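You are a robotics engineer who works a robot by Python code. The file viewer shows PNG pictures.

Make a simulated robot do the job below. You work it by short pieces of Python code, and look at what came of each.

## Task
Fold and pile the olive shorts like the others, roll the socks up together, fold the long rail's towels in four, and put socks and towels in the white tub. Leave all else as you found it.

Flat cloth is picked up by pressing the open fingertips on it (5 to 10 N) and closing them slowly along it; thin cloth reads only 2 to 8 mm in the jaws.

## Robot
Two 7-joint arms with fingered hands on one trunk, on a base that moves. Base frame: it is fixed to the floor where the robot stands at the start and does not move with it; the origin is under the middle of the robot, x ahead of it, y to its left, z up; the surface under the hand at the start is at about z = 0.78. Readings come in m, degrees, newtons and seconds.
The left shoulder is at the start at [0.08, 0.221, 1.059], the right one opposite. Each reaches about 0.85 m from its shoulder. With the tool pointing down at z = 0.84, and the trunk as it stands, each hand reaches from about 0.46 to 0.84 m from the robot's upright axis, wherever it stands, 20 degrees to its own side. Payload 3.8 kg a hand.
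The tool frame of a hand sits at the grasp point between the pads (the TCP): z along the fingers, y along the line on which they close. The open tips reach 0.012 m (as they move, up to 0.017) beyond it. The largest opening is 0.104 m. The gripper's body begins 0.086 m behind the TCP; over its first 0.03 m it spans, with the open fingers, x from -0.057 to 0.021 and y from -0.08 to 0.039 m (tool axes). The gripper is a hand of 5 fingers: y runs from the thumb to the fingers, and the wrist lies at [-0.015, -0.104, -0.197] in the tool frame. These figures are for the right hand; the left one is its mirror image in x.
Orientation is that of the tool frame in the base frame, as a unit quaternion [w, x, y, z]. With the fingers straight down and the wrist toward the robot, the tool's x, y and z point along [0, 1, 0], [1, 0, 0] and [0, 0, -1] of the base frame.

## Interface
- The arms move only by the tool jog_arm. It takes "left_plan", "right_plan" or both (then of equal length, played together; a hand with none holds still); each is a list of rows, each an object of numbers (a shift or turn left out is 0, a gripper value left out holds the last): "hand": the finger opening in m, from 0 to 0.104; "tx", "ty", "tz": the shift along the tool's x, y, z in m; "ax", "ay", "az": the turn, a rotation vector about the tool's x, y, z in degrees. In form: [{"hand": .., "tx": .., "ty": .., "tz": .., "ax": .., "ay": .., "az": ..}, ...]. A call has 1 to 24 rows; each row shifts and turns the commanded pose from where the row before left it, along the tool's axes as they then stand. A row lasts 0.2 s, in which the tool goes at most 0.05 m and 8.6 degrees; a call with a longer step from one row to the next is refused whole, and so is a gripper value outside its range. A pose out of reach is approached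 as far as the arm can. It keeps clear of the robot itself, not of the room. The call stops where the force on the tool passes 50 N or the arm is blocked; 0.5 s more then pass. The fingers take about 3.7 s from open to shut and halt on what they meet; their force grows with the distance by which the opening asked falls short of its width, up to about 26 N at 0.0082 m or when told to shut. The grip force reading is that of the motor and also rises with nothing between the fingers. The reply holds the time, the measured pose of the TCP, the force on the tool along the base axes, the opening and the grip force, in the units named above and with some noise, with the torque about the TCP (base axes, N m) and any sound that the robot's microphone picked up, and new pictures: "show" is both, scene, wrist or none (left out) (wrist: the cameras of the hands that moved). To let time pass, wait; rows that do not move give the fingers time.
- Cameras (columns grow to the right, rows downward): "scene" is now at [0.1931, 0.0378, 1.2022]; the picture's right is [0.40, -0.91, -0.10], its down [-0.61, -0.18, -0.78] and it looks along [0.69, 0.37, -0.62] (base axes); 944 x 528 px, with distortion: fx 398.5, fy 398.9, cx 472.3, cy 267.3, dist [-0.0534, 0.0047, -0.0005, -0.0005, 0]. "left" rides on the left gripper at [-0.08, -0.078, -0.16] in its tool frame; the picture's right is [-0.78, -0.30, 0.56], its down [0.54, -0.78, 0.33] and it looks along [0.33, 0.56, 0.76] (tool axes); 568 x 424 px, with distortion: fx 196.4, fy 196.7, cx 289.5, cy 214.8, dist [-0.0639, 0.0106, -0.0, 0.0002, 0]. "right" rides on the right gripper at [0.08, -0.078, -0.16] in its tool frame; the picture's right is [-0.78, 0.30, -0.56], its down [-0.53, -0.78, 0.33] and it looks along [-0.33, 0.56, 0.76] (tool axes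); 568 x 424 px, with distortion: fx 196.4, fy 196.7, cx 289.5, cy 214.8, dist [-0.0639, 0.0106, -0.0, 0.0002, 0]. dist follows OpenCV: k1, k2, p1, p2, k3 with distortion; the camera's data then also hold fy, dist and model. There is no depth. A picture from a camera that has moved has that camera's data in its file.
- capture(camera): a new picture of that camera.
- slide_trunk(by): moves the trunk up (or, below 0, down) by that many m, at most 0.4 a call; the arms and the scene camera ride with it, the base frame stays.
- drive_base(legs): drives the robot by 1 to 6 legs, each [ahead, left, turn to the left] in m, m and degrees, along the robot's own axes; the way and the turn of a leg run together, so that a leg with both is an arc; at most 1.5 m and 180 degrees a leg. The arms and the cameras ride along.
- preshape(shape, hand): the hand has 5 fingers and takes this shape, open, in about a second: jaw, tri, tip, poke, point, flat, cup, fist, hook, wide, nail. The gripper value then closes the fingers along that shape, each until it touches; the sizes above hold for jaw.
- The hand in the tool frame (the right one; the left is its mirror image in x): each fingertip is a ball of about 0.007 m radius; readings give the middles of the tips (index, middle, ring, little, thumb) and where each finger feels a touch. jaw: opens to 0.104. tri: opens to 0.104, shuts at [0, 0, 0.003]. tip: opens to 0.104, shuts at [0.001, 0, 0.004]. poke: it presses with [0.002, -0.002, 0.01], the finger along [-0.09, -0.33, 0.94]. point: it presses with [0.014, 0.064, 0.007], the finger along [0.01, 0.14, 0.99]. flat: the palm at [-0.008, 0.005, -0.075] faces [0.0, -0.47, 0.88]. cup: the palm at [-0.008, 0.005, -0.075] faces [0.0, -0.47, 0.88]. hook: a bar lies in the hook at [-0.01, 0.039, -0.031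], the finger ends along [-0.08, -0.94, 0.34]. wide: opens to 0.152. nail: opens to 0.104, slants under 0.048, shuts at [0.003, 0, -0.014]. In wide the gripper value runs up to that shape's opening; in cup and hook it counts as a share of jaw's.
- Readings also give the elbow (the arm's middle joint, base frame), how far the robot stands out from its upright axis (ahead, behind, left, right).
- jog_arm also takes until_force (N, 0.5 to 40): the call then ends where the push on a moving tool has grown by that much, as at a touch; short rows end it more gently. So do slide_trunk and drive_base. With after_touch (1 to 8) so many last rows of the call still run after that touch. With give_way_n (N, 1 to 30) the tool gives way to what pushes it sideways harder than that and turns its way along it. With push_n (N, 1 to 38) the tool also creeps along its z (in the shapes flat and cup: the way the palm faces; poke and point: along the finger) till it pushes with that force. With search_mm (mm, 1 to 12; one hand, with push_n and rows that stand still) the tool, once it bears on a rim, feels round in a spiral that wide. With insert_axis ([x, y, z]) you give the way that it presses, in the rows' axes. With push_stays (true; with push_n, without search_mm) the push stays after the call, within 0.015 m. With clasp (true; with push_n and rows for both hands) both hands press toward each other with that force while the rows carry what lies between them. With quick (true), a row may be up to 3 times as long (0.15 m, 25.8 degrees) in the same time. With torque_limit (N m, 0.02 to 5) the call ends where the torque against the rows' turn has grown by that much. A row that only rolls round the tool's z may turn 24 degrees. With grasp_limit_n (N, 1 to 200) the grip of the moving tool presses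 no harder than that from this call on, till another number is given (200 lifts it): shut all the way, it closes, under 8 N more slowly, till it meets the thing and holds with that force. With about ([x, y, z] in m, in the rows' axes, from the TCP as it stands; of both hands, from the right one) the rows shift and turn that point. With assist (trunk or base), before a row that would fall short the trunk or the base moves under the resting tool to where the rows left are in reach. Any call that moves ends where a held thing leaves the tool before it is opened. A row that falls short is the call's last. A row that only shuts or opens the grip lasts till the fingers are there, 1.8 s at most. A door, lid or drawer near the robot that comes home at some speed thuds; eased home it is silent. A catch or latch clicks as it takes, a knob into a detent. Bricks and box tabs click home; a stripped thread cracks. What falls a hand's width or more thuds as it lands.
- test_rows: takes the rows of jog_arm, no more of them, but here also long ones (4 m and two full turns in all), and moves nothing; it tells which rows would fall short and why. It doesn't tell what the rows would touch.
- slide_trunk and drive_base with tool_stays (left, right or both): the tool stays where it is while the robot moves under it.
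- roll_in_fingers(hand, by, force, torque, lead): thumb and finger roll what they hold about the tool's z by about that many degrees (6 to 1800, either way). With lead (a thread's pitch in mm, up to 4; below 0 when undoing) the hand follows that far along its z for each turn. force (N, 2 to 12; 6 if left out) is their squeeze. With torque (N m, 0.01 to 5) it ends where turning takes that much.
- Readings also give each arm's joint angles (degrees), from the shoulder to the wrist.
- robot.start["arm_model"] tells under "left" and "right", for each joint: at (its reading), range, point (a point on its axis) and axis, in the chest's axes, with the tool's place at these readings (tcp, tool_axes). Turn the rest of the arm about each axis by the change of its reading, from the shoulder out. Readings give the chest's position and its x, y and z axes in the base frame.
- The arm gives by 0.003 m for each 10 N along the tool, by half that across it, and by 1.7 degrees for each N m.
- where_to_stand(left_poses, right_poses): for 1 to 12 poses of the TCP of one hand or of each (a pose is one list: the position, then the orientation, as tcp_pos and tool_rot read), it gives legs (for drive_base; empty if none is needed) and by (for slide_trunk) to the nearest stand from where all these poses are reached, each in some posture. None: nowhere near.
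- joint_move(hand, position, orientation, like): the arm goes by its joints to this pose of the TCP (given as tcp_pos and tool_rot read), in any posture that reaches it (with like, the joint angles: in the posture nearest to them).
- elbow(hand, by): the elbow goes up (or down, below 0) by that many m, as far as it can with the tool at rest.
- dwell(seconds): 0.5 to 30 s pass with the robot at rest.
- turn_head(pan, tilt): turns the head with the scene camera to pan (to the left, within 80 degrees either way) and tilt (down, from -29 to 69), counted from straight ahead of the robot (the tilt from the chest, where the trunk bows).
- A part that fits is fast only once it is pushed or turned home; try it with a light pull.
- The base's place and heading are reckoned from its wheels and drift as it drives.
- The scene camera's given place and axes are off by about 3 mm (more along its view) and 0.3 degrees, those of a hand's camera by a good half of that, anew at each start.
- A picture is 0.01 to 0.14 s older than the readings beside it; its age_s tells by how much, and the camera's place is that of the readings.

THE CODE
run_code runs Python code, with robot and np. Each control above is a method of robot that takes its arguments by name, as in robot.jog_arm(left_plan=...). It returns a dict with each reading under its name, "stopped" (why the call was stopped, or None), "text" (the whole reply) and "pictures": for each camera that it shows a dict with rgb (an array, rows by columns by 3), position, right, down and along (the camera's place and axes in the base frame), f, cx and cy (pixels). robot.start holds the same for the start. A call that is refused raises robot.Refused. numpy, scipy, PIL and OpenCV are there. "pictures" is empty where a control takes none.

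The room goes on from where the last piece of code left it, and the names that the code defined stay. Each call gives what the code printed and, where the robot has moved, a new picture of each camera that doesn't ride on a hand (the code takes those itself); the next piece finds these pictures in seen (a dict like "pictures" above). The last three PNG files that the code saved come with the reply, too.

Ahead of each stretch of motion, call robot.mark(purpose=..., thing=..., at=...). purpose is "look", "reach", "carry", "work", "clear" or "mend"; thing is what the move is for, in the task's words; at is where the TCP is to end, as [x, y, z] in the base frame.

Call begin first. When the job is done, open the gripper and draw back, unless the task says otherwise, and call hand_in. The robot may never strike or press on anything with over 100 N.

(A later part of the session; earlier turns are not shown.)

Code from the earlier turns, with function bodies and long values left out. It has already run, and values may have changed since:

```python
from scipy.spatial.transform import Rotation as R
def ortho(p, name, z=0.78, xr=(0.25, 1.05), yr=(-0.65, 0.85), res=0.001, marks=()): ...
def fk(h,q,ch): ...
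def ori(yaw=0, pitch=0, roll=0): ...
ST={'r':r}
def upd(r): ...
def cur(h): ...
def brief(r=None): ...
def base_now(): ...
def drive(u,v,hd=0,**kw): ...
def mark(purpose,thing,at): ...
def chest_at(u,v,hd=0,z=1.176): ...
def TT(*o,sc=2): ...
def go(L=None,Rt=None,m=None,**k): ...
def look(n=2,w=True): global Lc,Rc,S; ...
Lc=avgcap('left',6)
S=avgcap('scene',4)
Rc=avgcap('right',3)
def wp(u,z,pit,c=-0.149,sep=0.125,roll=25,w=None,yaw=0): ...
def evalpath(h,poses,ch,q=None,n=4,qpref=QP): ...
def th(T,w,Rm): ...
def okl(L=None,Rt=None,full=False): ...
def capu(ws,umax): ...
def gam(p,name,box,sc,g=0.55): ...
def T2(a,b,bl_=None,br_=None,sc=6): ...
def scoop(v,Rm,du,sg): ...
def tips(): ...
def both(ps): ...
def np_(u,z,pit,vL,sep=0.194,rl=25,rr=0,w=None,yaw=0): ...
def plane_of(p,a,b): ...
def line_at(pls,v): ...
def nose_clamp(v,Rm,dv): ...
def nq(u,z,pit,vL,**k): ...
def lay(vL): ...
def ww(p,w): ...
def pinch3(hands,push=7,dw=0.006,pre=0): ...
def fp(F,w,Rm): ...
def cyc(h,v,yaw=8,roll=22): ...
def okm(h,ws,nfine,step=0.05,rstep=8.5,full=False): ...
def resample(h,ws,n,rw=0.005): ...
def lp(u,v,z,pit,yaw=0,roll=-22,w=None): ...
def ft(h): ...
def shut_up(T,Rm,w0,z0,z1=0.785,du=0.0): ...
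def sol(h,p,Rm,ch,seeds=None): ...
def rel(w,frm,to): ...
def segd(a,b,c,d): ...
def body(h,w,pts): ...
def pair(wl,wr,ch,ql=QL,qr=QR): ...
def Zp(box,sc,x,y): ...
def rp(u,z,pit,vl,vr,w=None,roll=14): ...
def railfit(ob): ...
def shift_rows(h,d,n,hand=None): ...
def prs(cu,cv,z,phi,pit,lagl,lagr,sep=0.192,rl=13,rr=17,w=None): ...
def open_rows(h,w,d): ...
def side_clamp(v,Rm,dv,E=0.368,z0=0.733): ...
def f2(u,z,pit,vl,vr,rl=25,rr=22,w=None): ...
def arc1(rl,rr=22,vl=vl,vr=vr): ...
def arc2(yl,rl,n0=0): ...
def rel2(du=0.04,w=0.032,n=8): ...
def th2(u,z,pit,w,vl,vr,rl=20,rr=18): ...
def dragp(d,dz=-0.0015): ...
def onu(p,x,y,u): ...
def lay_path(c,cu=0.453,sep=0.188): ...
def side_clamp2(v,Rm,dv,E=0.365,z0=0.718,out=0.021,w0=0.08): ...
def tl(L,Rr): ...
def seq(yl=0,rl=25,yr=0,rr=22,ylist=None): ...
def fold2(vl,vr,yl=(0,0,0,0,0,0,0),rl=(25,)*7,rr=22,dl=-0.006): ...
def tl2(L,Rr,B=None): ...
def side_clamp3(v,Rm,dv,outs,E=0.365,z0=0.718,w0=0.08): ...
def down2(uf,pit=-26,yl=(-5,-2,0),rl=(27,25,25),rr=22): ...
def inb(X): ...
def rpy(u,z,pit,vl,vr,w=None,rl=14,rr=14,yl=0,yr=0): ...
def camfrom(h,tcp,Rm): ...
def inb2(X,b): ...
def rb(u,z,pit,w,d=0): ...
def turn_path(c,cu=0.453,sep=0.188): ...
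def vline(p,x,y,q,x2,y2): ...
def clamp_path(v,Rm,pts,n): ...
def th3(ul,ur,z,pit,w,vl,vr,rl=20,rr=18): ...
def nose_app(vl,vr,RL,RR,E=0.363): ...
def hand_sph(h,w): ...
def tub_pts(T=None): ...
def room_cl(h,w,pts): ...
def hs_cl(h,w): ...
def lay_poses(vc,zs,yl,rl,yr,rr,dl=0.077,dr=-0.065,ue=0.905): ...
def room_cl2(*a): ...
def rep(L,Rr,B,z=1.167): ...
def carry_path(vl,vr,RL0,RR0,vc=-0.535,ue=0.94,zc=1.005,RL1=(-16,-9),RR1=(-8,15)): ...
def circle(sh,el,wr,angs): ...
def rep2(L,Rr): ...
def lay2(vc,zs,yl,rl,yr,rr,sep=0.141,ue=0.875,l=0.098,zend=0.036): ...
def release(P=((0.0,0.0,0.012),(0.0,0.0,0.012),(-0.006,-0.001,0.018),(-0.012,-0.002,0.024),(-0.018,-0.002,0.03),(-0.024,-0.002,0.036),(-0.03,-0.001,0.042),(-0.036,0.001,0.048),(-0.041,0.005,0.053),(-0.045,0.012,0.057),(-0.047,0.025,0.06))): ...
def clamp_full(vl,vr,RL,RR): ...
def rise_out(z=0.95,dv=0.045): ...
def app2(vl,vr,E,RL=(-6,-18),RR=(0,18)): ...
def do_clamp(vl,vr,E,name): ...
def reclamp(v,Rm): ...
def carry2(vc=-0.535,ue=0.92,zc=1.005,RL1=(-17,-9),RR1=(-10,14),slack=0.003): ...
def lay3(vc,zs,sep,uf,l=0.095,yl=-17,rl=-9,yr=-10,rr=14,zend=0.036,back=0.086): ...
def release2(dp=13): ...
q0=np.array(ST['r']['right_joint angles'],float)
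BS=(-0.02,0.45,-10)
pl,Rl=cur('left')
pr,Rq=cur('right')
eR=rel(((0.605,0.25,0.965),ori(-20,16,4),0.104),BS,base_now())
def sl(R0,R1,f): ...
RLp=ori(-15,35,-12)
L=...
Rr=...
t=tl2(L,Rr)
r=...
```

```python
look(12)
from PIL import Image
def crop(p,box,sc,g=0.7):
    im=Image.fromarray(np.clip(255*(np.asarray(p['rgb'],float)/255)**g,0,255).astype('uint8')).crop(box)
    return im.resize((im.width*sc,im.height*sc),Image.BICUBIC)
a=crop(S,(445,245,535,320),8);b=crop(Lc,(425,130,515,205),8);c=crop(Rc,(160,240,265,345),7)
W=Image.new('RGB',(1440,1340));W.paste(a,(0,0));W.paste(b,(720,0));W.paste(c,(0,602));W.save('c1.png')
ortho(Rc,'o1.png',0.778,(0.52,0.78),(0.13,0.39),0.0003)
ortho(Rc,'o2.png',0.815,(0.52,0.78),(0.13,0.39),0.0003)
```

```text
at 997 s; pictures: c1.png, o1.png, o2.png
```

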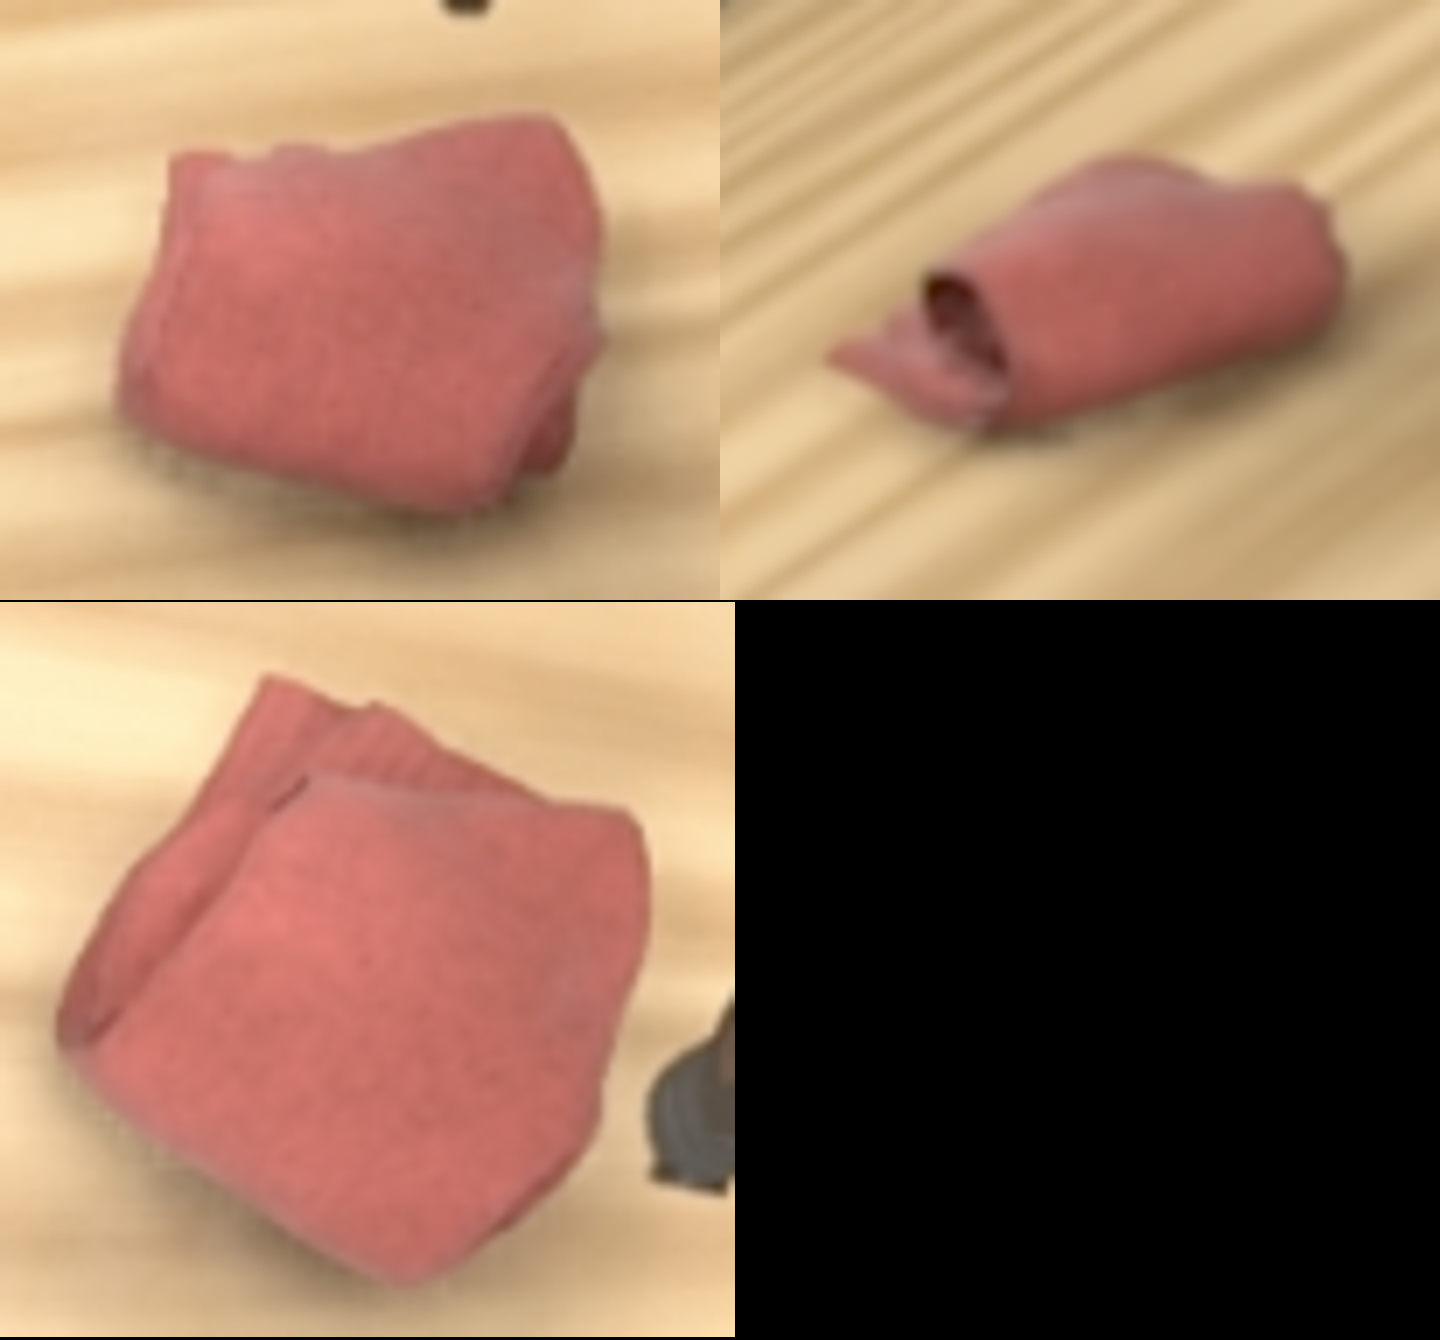

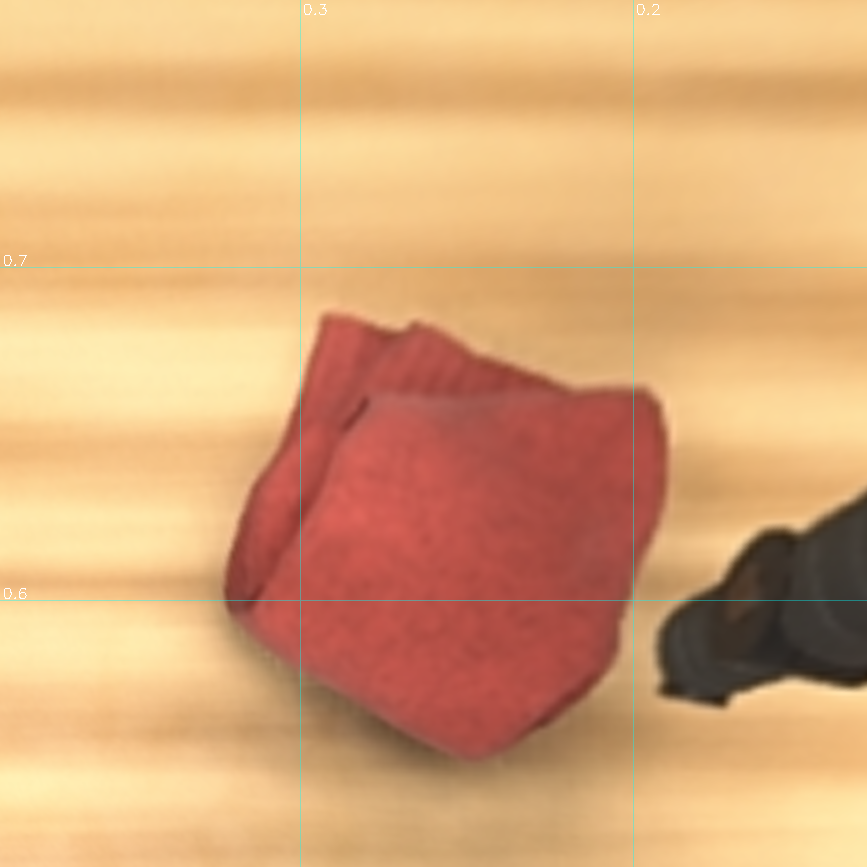

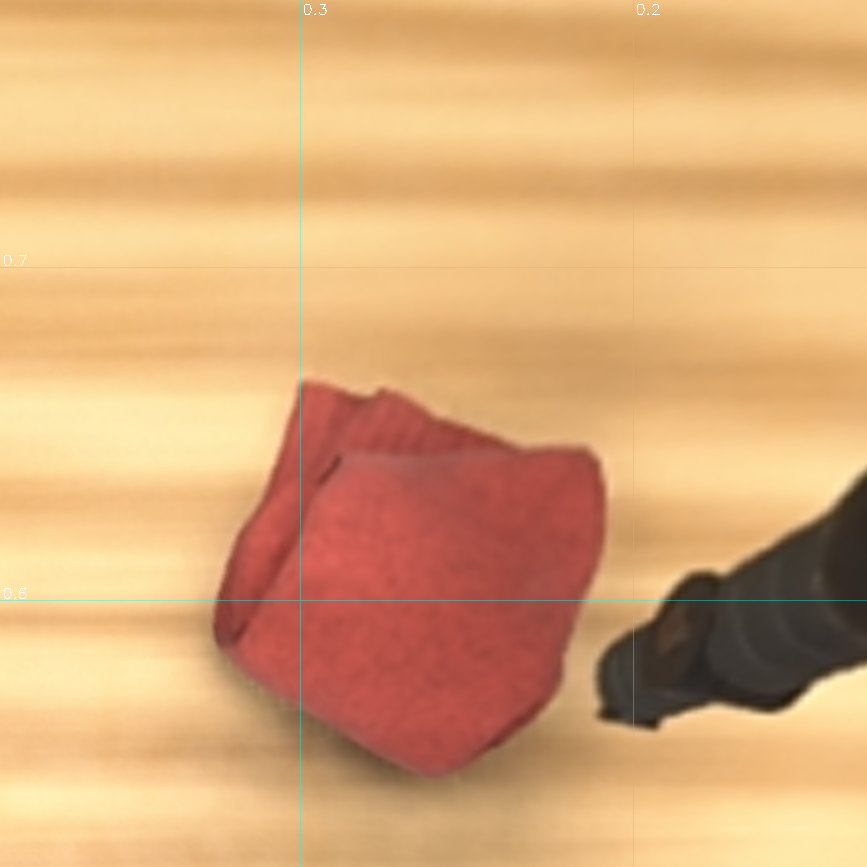

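```python
print(ST['r']['right_fingertips'],ST['r']['right_grip_width'])
def P3(x,y,o,sc): return o[0]+x/sc,o[1]+y/sc
s_=lambda x,y:(S,)+P3(x,y,(445,245),8)
l_=lambda x,y:(Lc,)+P3(x-720,y,(425,130),8)
r_=lambda x,y:(Rc,)+P3(x,y-602,(160,240),7)
TT(l_(826,357),r_(268,676),sc=1);TT(s_(205,170),l_(935,270),r_(312,775),sc=1);TT(s_(125,420),l_(995,425),r_(70,1050),sc=1);TT(s_(545,118),l_(1135,153),r_(628,812),sc=1)
G=np.array([0.615,0.273]);Rg=ori(-20,2,0)
Rr=[((0.608,0.266,0.89),ori(-20,8,1),0.104),((G[0],G[1],0.84),Rg,0.104),((G[0],G[1],0.812),Rg,0.104)]
r=go(None,Rr,m=('reach','socks',(G[0],G[1],0.792)),step=0.025);print(r['stopped'],ft('right'));look(4)
a=crop(S,(440,225,560,325),6);b=crop(Lc,(420,110,540,210),6);c=crop(Rc,(170,130,410,380),3)
W=Image.new('RGB',(1440,1360));W.paste(a,(0,0));W.paste(b,(720,0));W.paste(c,(0,602));W.save('c1.png')
```

```text
[[0.0075, 0.0588, 0.0033], [-0.0107, 0.0586, 0.0037], [-0.0277, 0.06, 0.0003], [-0.0429, 0.0535, -0.0173], [0.0001, -0.0593, 0.0021]] 0.0986
   [0.6779 0.2925 0.7879] [[-0.6, -0.0], [0.3, 0.8]]
   [0.6351 0.2914 0.8238] [[2.6, -0.6], [-2.0, -0.0], [-2.4, 2.3]]
   [0.5931 0.3217 0.7904] [[0.9, 0.2], [0.3, -0.1], [-1.5, -0.9]]
   [0.6324 0.2154 0.8246] [[1.0, 0.7], [-4.8, 0.1], [1.4, 4.7]]
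left [0.4059 0.7429 0.9909] z [ 0.49 -0.33 -0.8 ] y [ 0.8  -0.19  0.57] F [0.8159 0.7644 0.1   ] w 0.0588 g 0.1 q [86, 132, -100, 140, -9, 5, 99] elb [-0.08  0.91  1.19]
right [0.6151 0.273  0.812 ] z [ 0.03 -0.01 -1.  ] y [ 0.94 -0.34  0.04] F [0.0103 0.3161 0.    ] w 0.0986 g 0.1 q [55, 8, -45, 67, 7, -73, 50] elb [0.21 0.16 0.98]
t 999.4 base [-0.0277  0.4405] -9.8 chest z 1.1656
None [[0.673  0.2597 0.8108]
 [0.6665 0.2427 0.8104]
 [0.6619 0.2263 0.8139]
 [0.65   0.2145 0.8312]
 [0.5596 0.2934 0.8078]]
at 999 s; pictures: scene, l.png, r.png, c1.png
```

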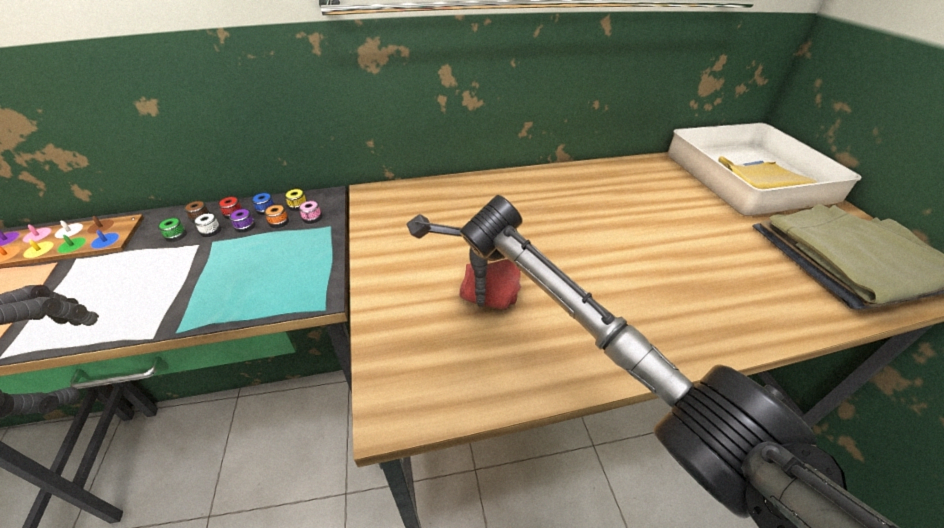

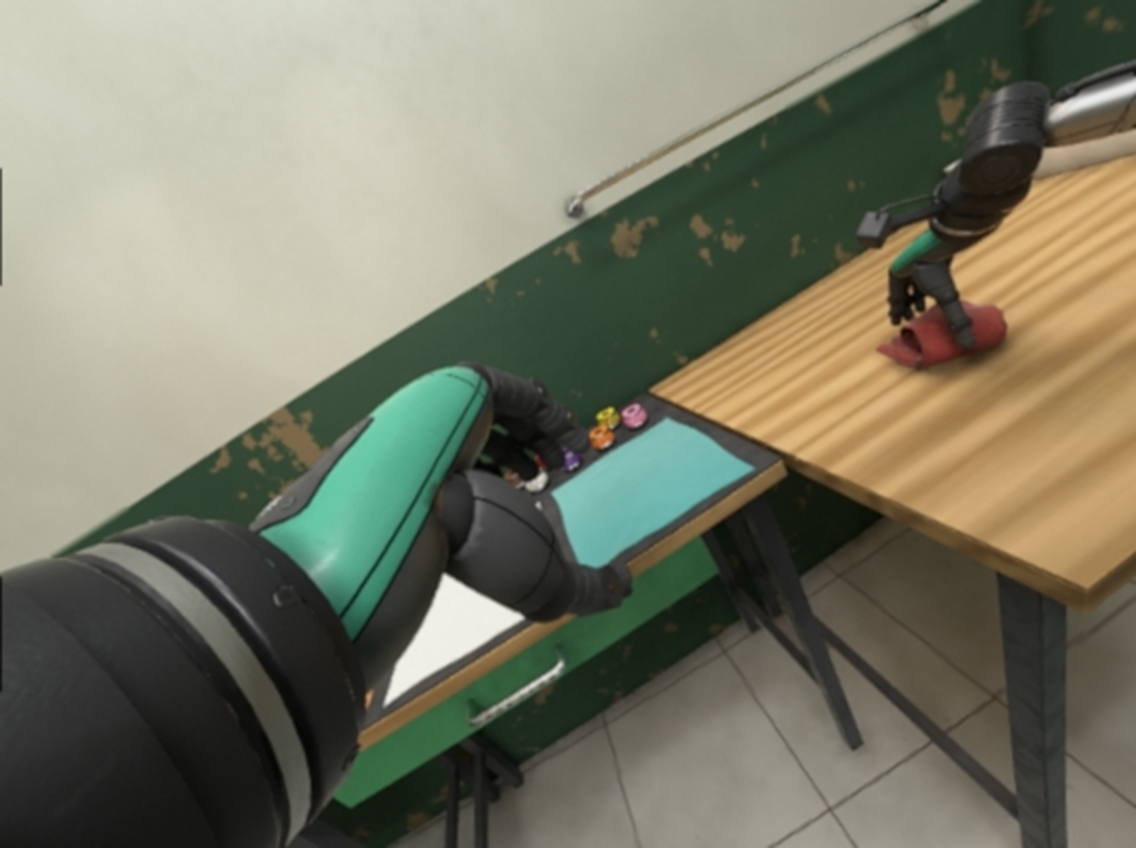

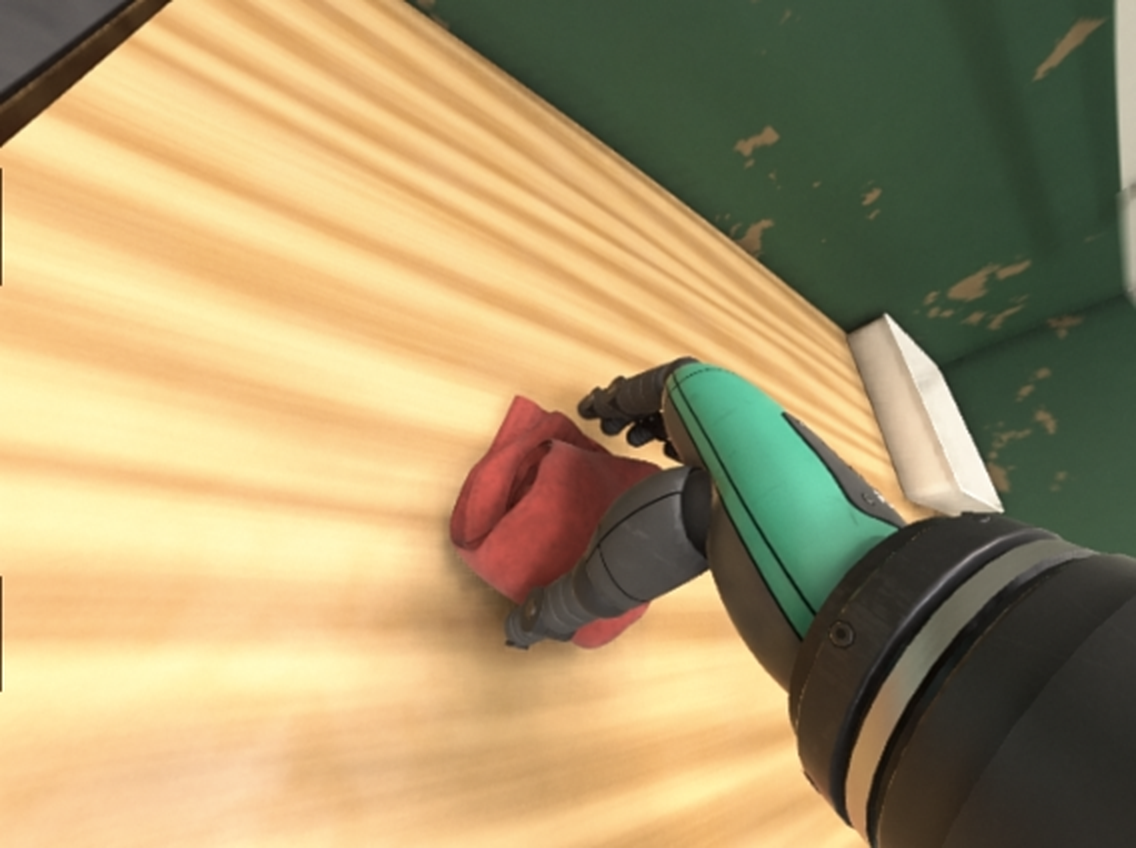

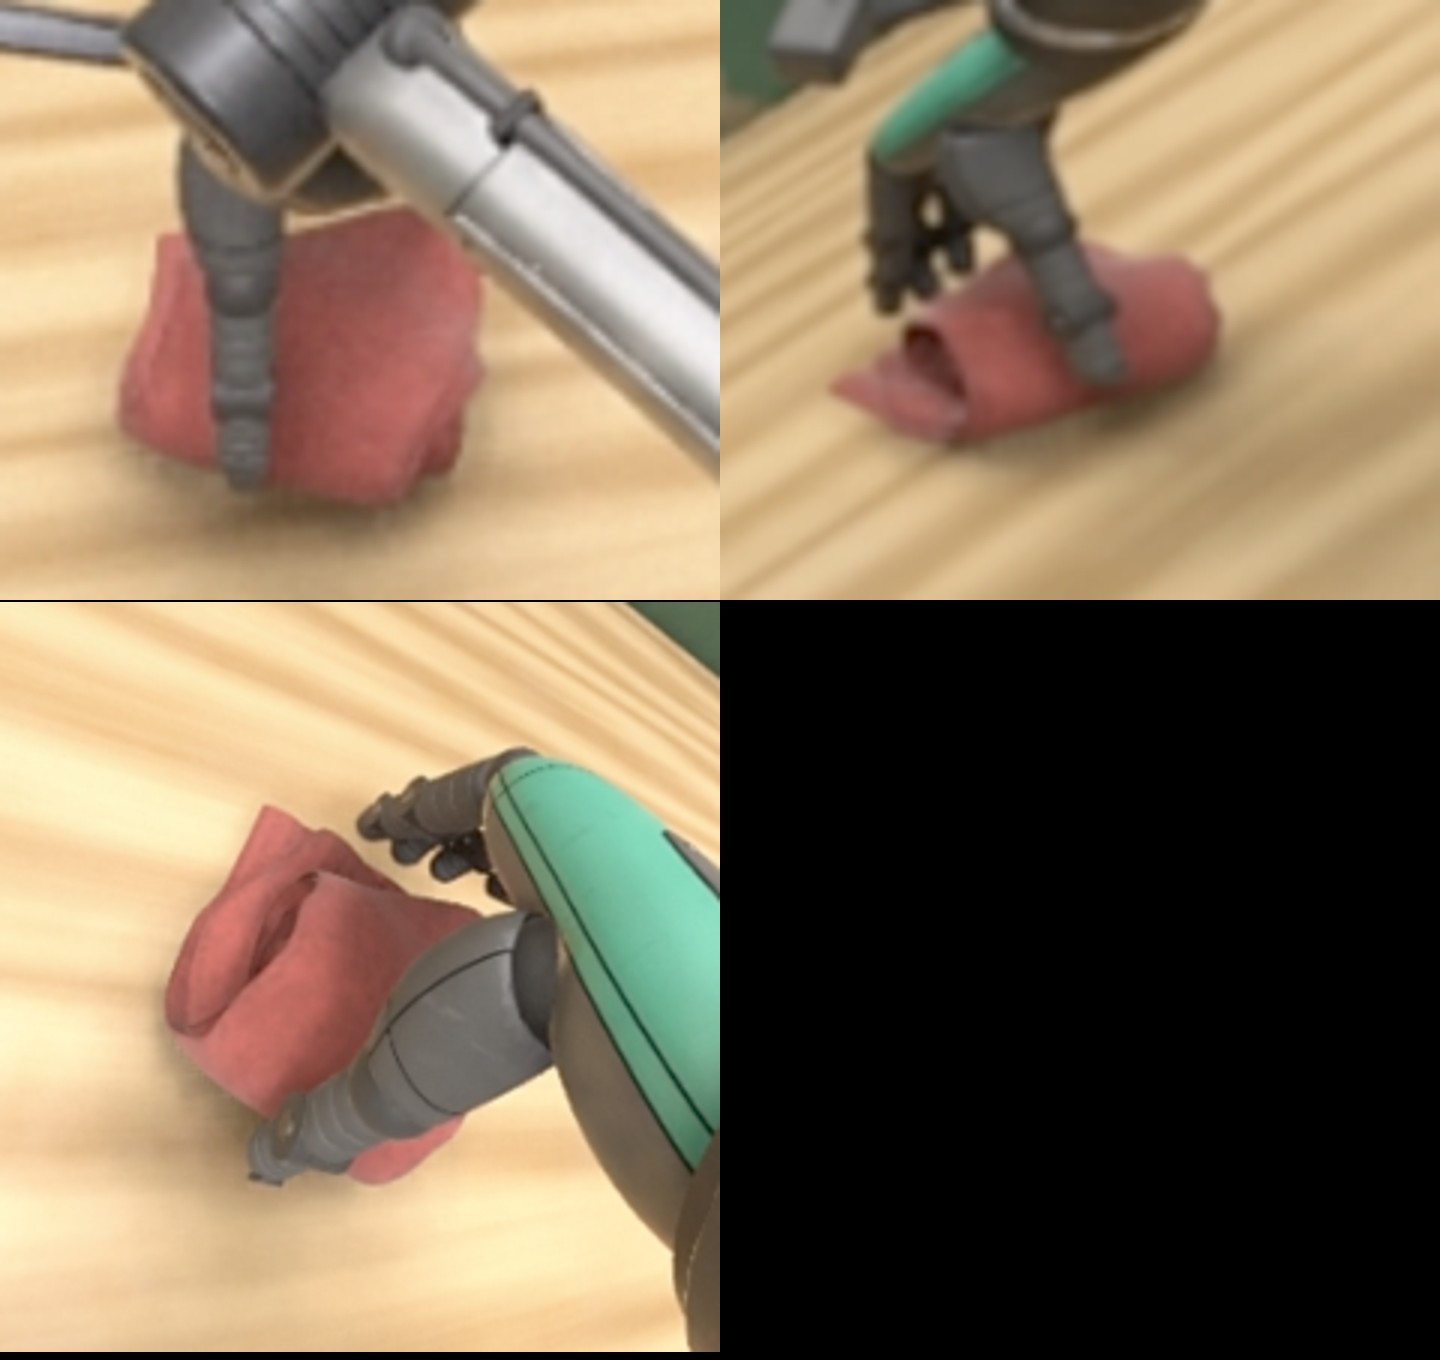

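```python
G=np.array([0.615,0.273])-0.007*np.array([0.94,-0.342]);Rg=ori(-20,1.5,0)
Rr=[((G[0],G[1],0.803),Rg),((G[0],G[1],0.785),Rg)]
r=go(None,Rr,m=('reach','socks'),step=0.004,until_force=2.5);print(r['stopped'],ft('right'))
def trio():
    look(4)
    a=crop(S,(440,225,560,325),6);b=crop(Lc,(420,110,540,210),6);c=crop(Rc,(170,130,410,380),3)
    W=Image.new('RGB',(1440,1360));W.paste(a,(0,0));W.paste(b,(720,0));W.paste(c,(0,602));W.save('c1.png')
trio()
```

```text
STOPPED: stopped in row 8 (right hand): the force on the tool changed by as much as was asked; the commanded pose now lies on the row's line, as far along as the tool got
left [0.4057 0.7429 0.9911] z [ 0.5  -0.33 -0.8 ] y [ 0.8  -0.19  0.57] F [0.7221 0.7991 0.1   ] w 0.0588 g 0.0 q [86, 132, -100, 140, -9, 5, 99] elb [-0.08  0.91  1.19]
right [0.6083 0.2754 0.7908] z [ 0.03 -0.01 -1.  ] y [ 0.94 -0.34  0.03] F [ 0.0141 -0.5383  1.2   ] w 0.098 g 0.0 q [53, 7, -46, 66, 6, -71, 51] elb [0.2  0.16 0.97]
t 1001.7 base [-0.0277  0.4405] -9.8 chest z 1.1656
stopped in row 8 (right hand): the force on the tool changed by as much as was asked; the commanded pose now lies on the row's line, as far along as the tool got [[0.6654 0.2611 0.79  ]
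 [0.6597 0.2451 0.789 ]
 [0.6551 0.2287 0.7924]
 [0.6433 0.2169 0.8099]
 [0.5528 0.2958 0.7869]]
at 1002 s; pictures: scene, l.png, r.png, c1.png
```

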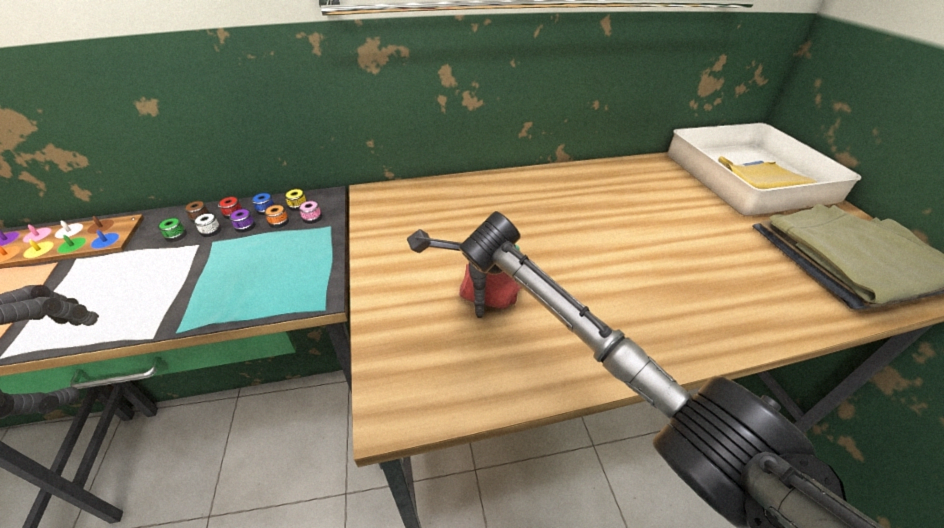

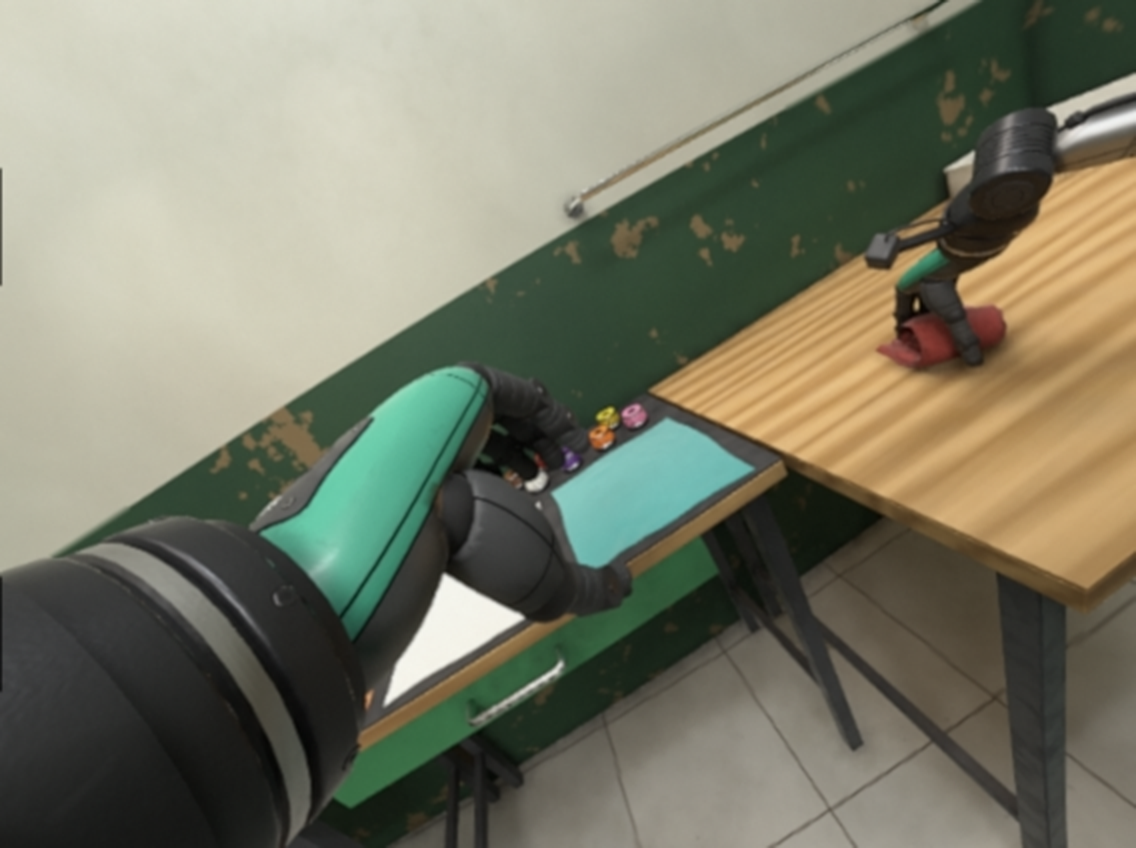

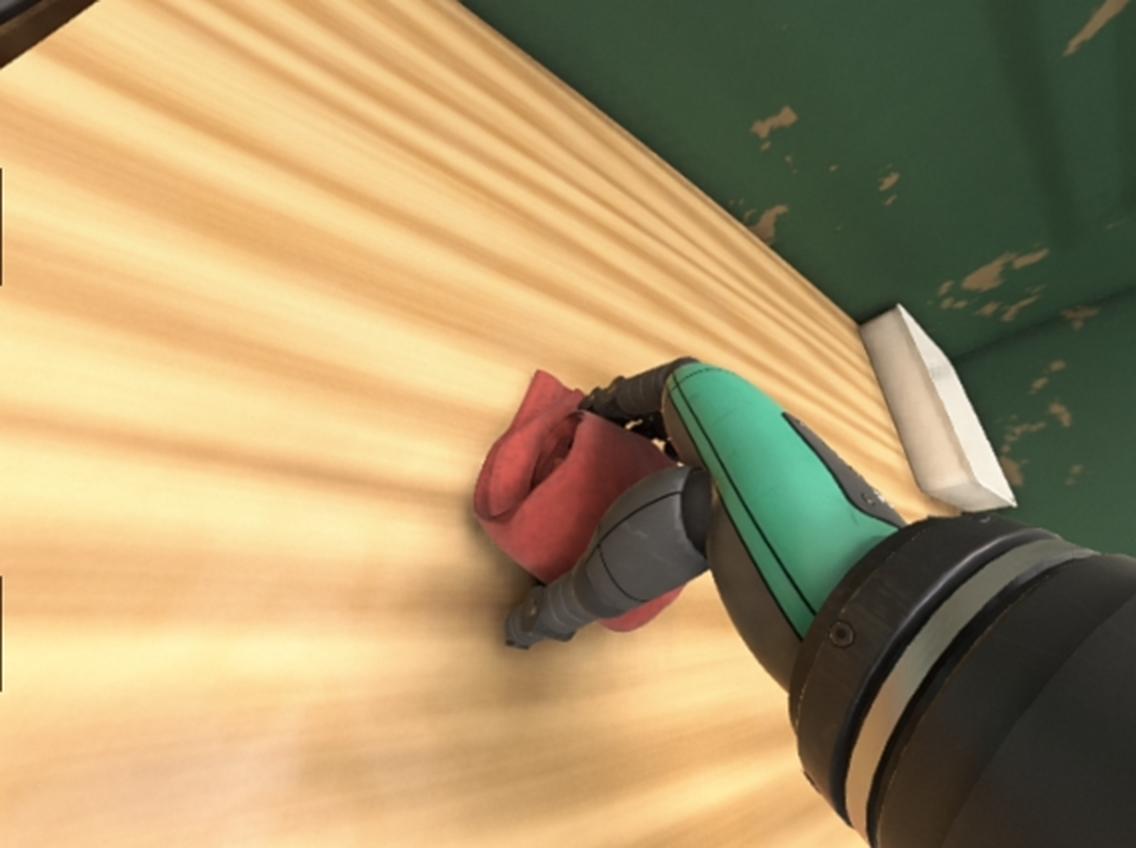

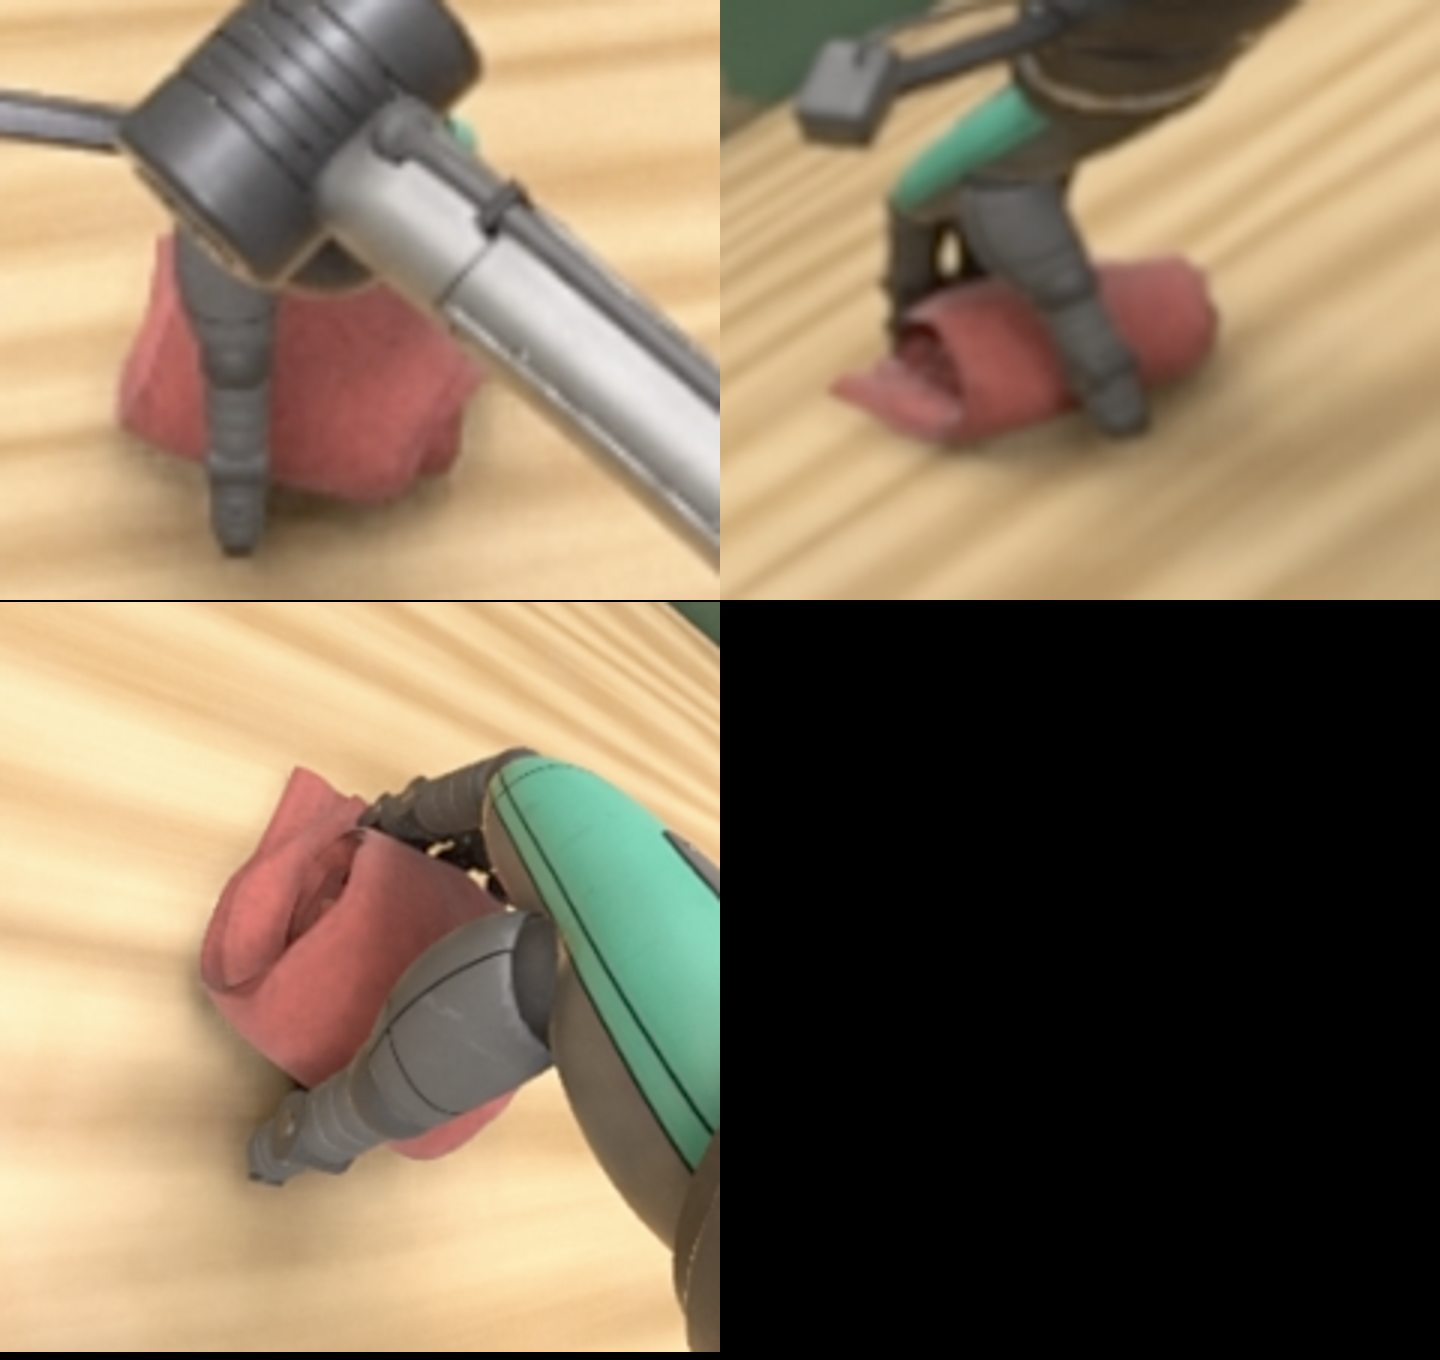

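```python
mark('reach','socks',cur('right')[0])
rows=[dict(hand=0.104)]*2+[dict(hand=float(w)) for w in np.linspace(0.098,0.052,11)]+[dict(hand=0.052)]
r=upd(robot.jog_arm(right_plan=rows,push_n=3,grasp_limit_n=8));brief();print(r['stopped'],ft('right'));trio()
```

```text
left [0.4056 0.743  0.9911] z [ 0.5  -0.33 -0.8 ] y [ 0.8  -0.19  0.57] F [0.8506 0.8582 0.1   ] w 0.0588 g 0.2 q [86, 132, -100, 140, -9, 5, 99] elb [-0.08  0.91  1.19]
right [0.6083 0.2756 0.7919] z [ 0.03 -0.01 -1.  ] y [ 0.94 -0.34  0.03] F [ 0.4343 -0.2673  3.2   ] w 0.0456 g 4.6 q [53, 7, -46, 67, 6, -71, 51] elb [0.2  0.16 0.97]
t 1005.6 base [-0.0277  0.4405] -9.8 chest z 1.1656
None [[0.6393 0.2712 0.789 ]
 [0.6359 0.2532 0.7891]
 [0.6275 0.2389 0.793 ]
 [0.6234 0.2255 0.8054]
 [0.5867 0.2851 0.7893]]
at 1006 s; pictures: scene, l.png, r.png, c1.png
```

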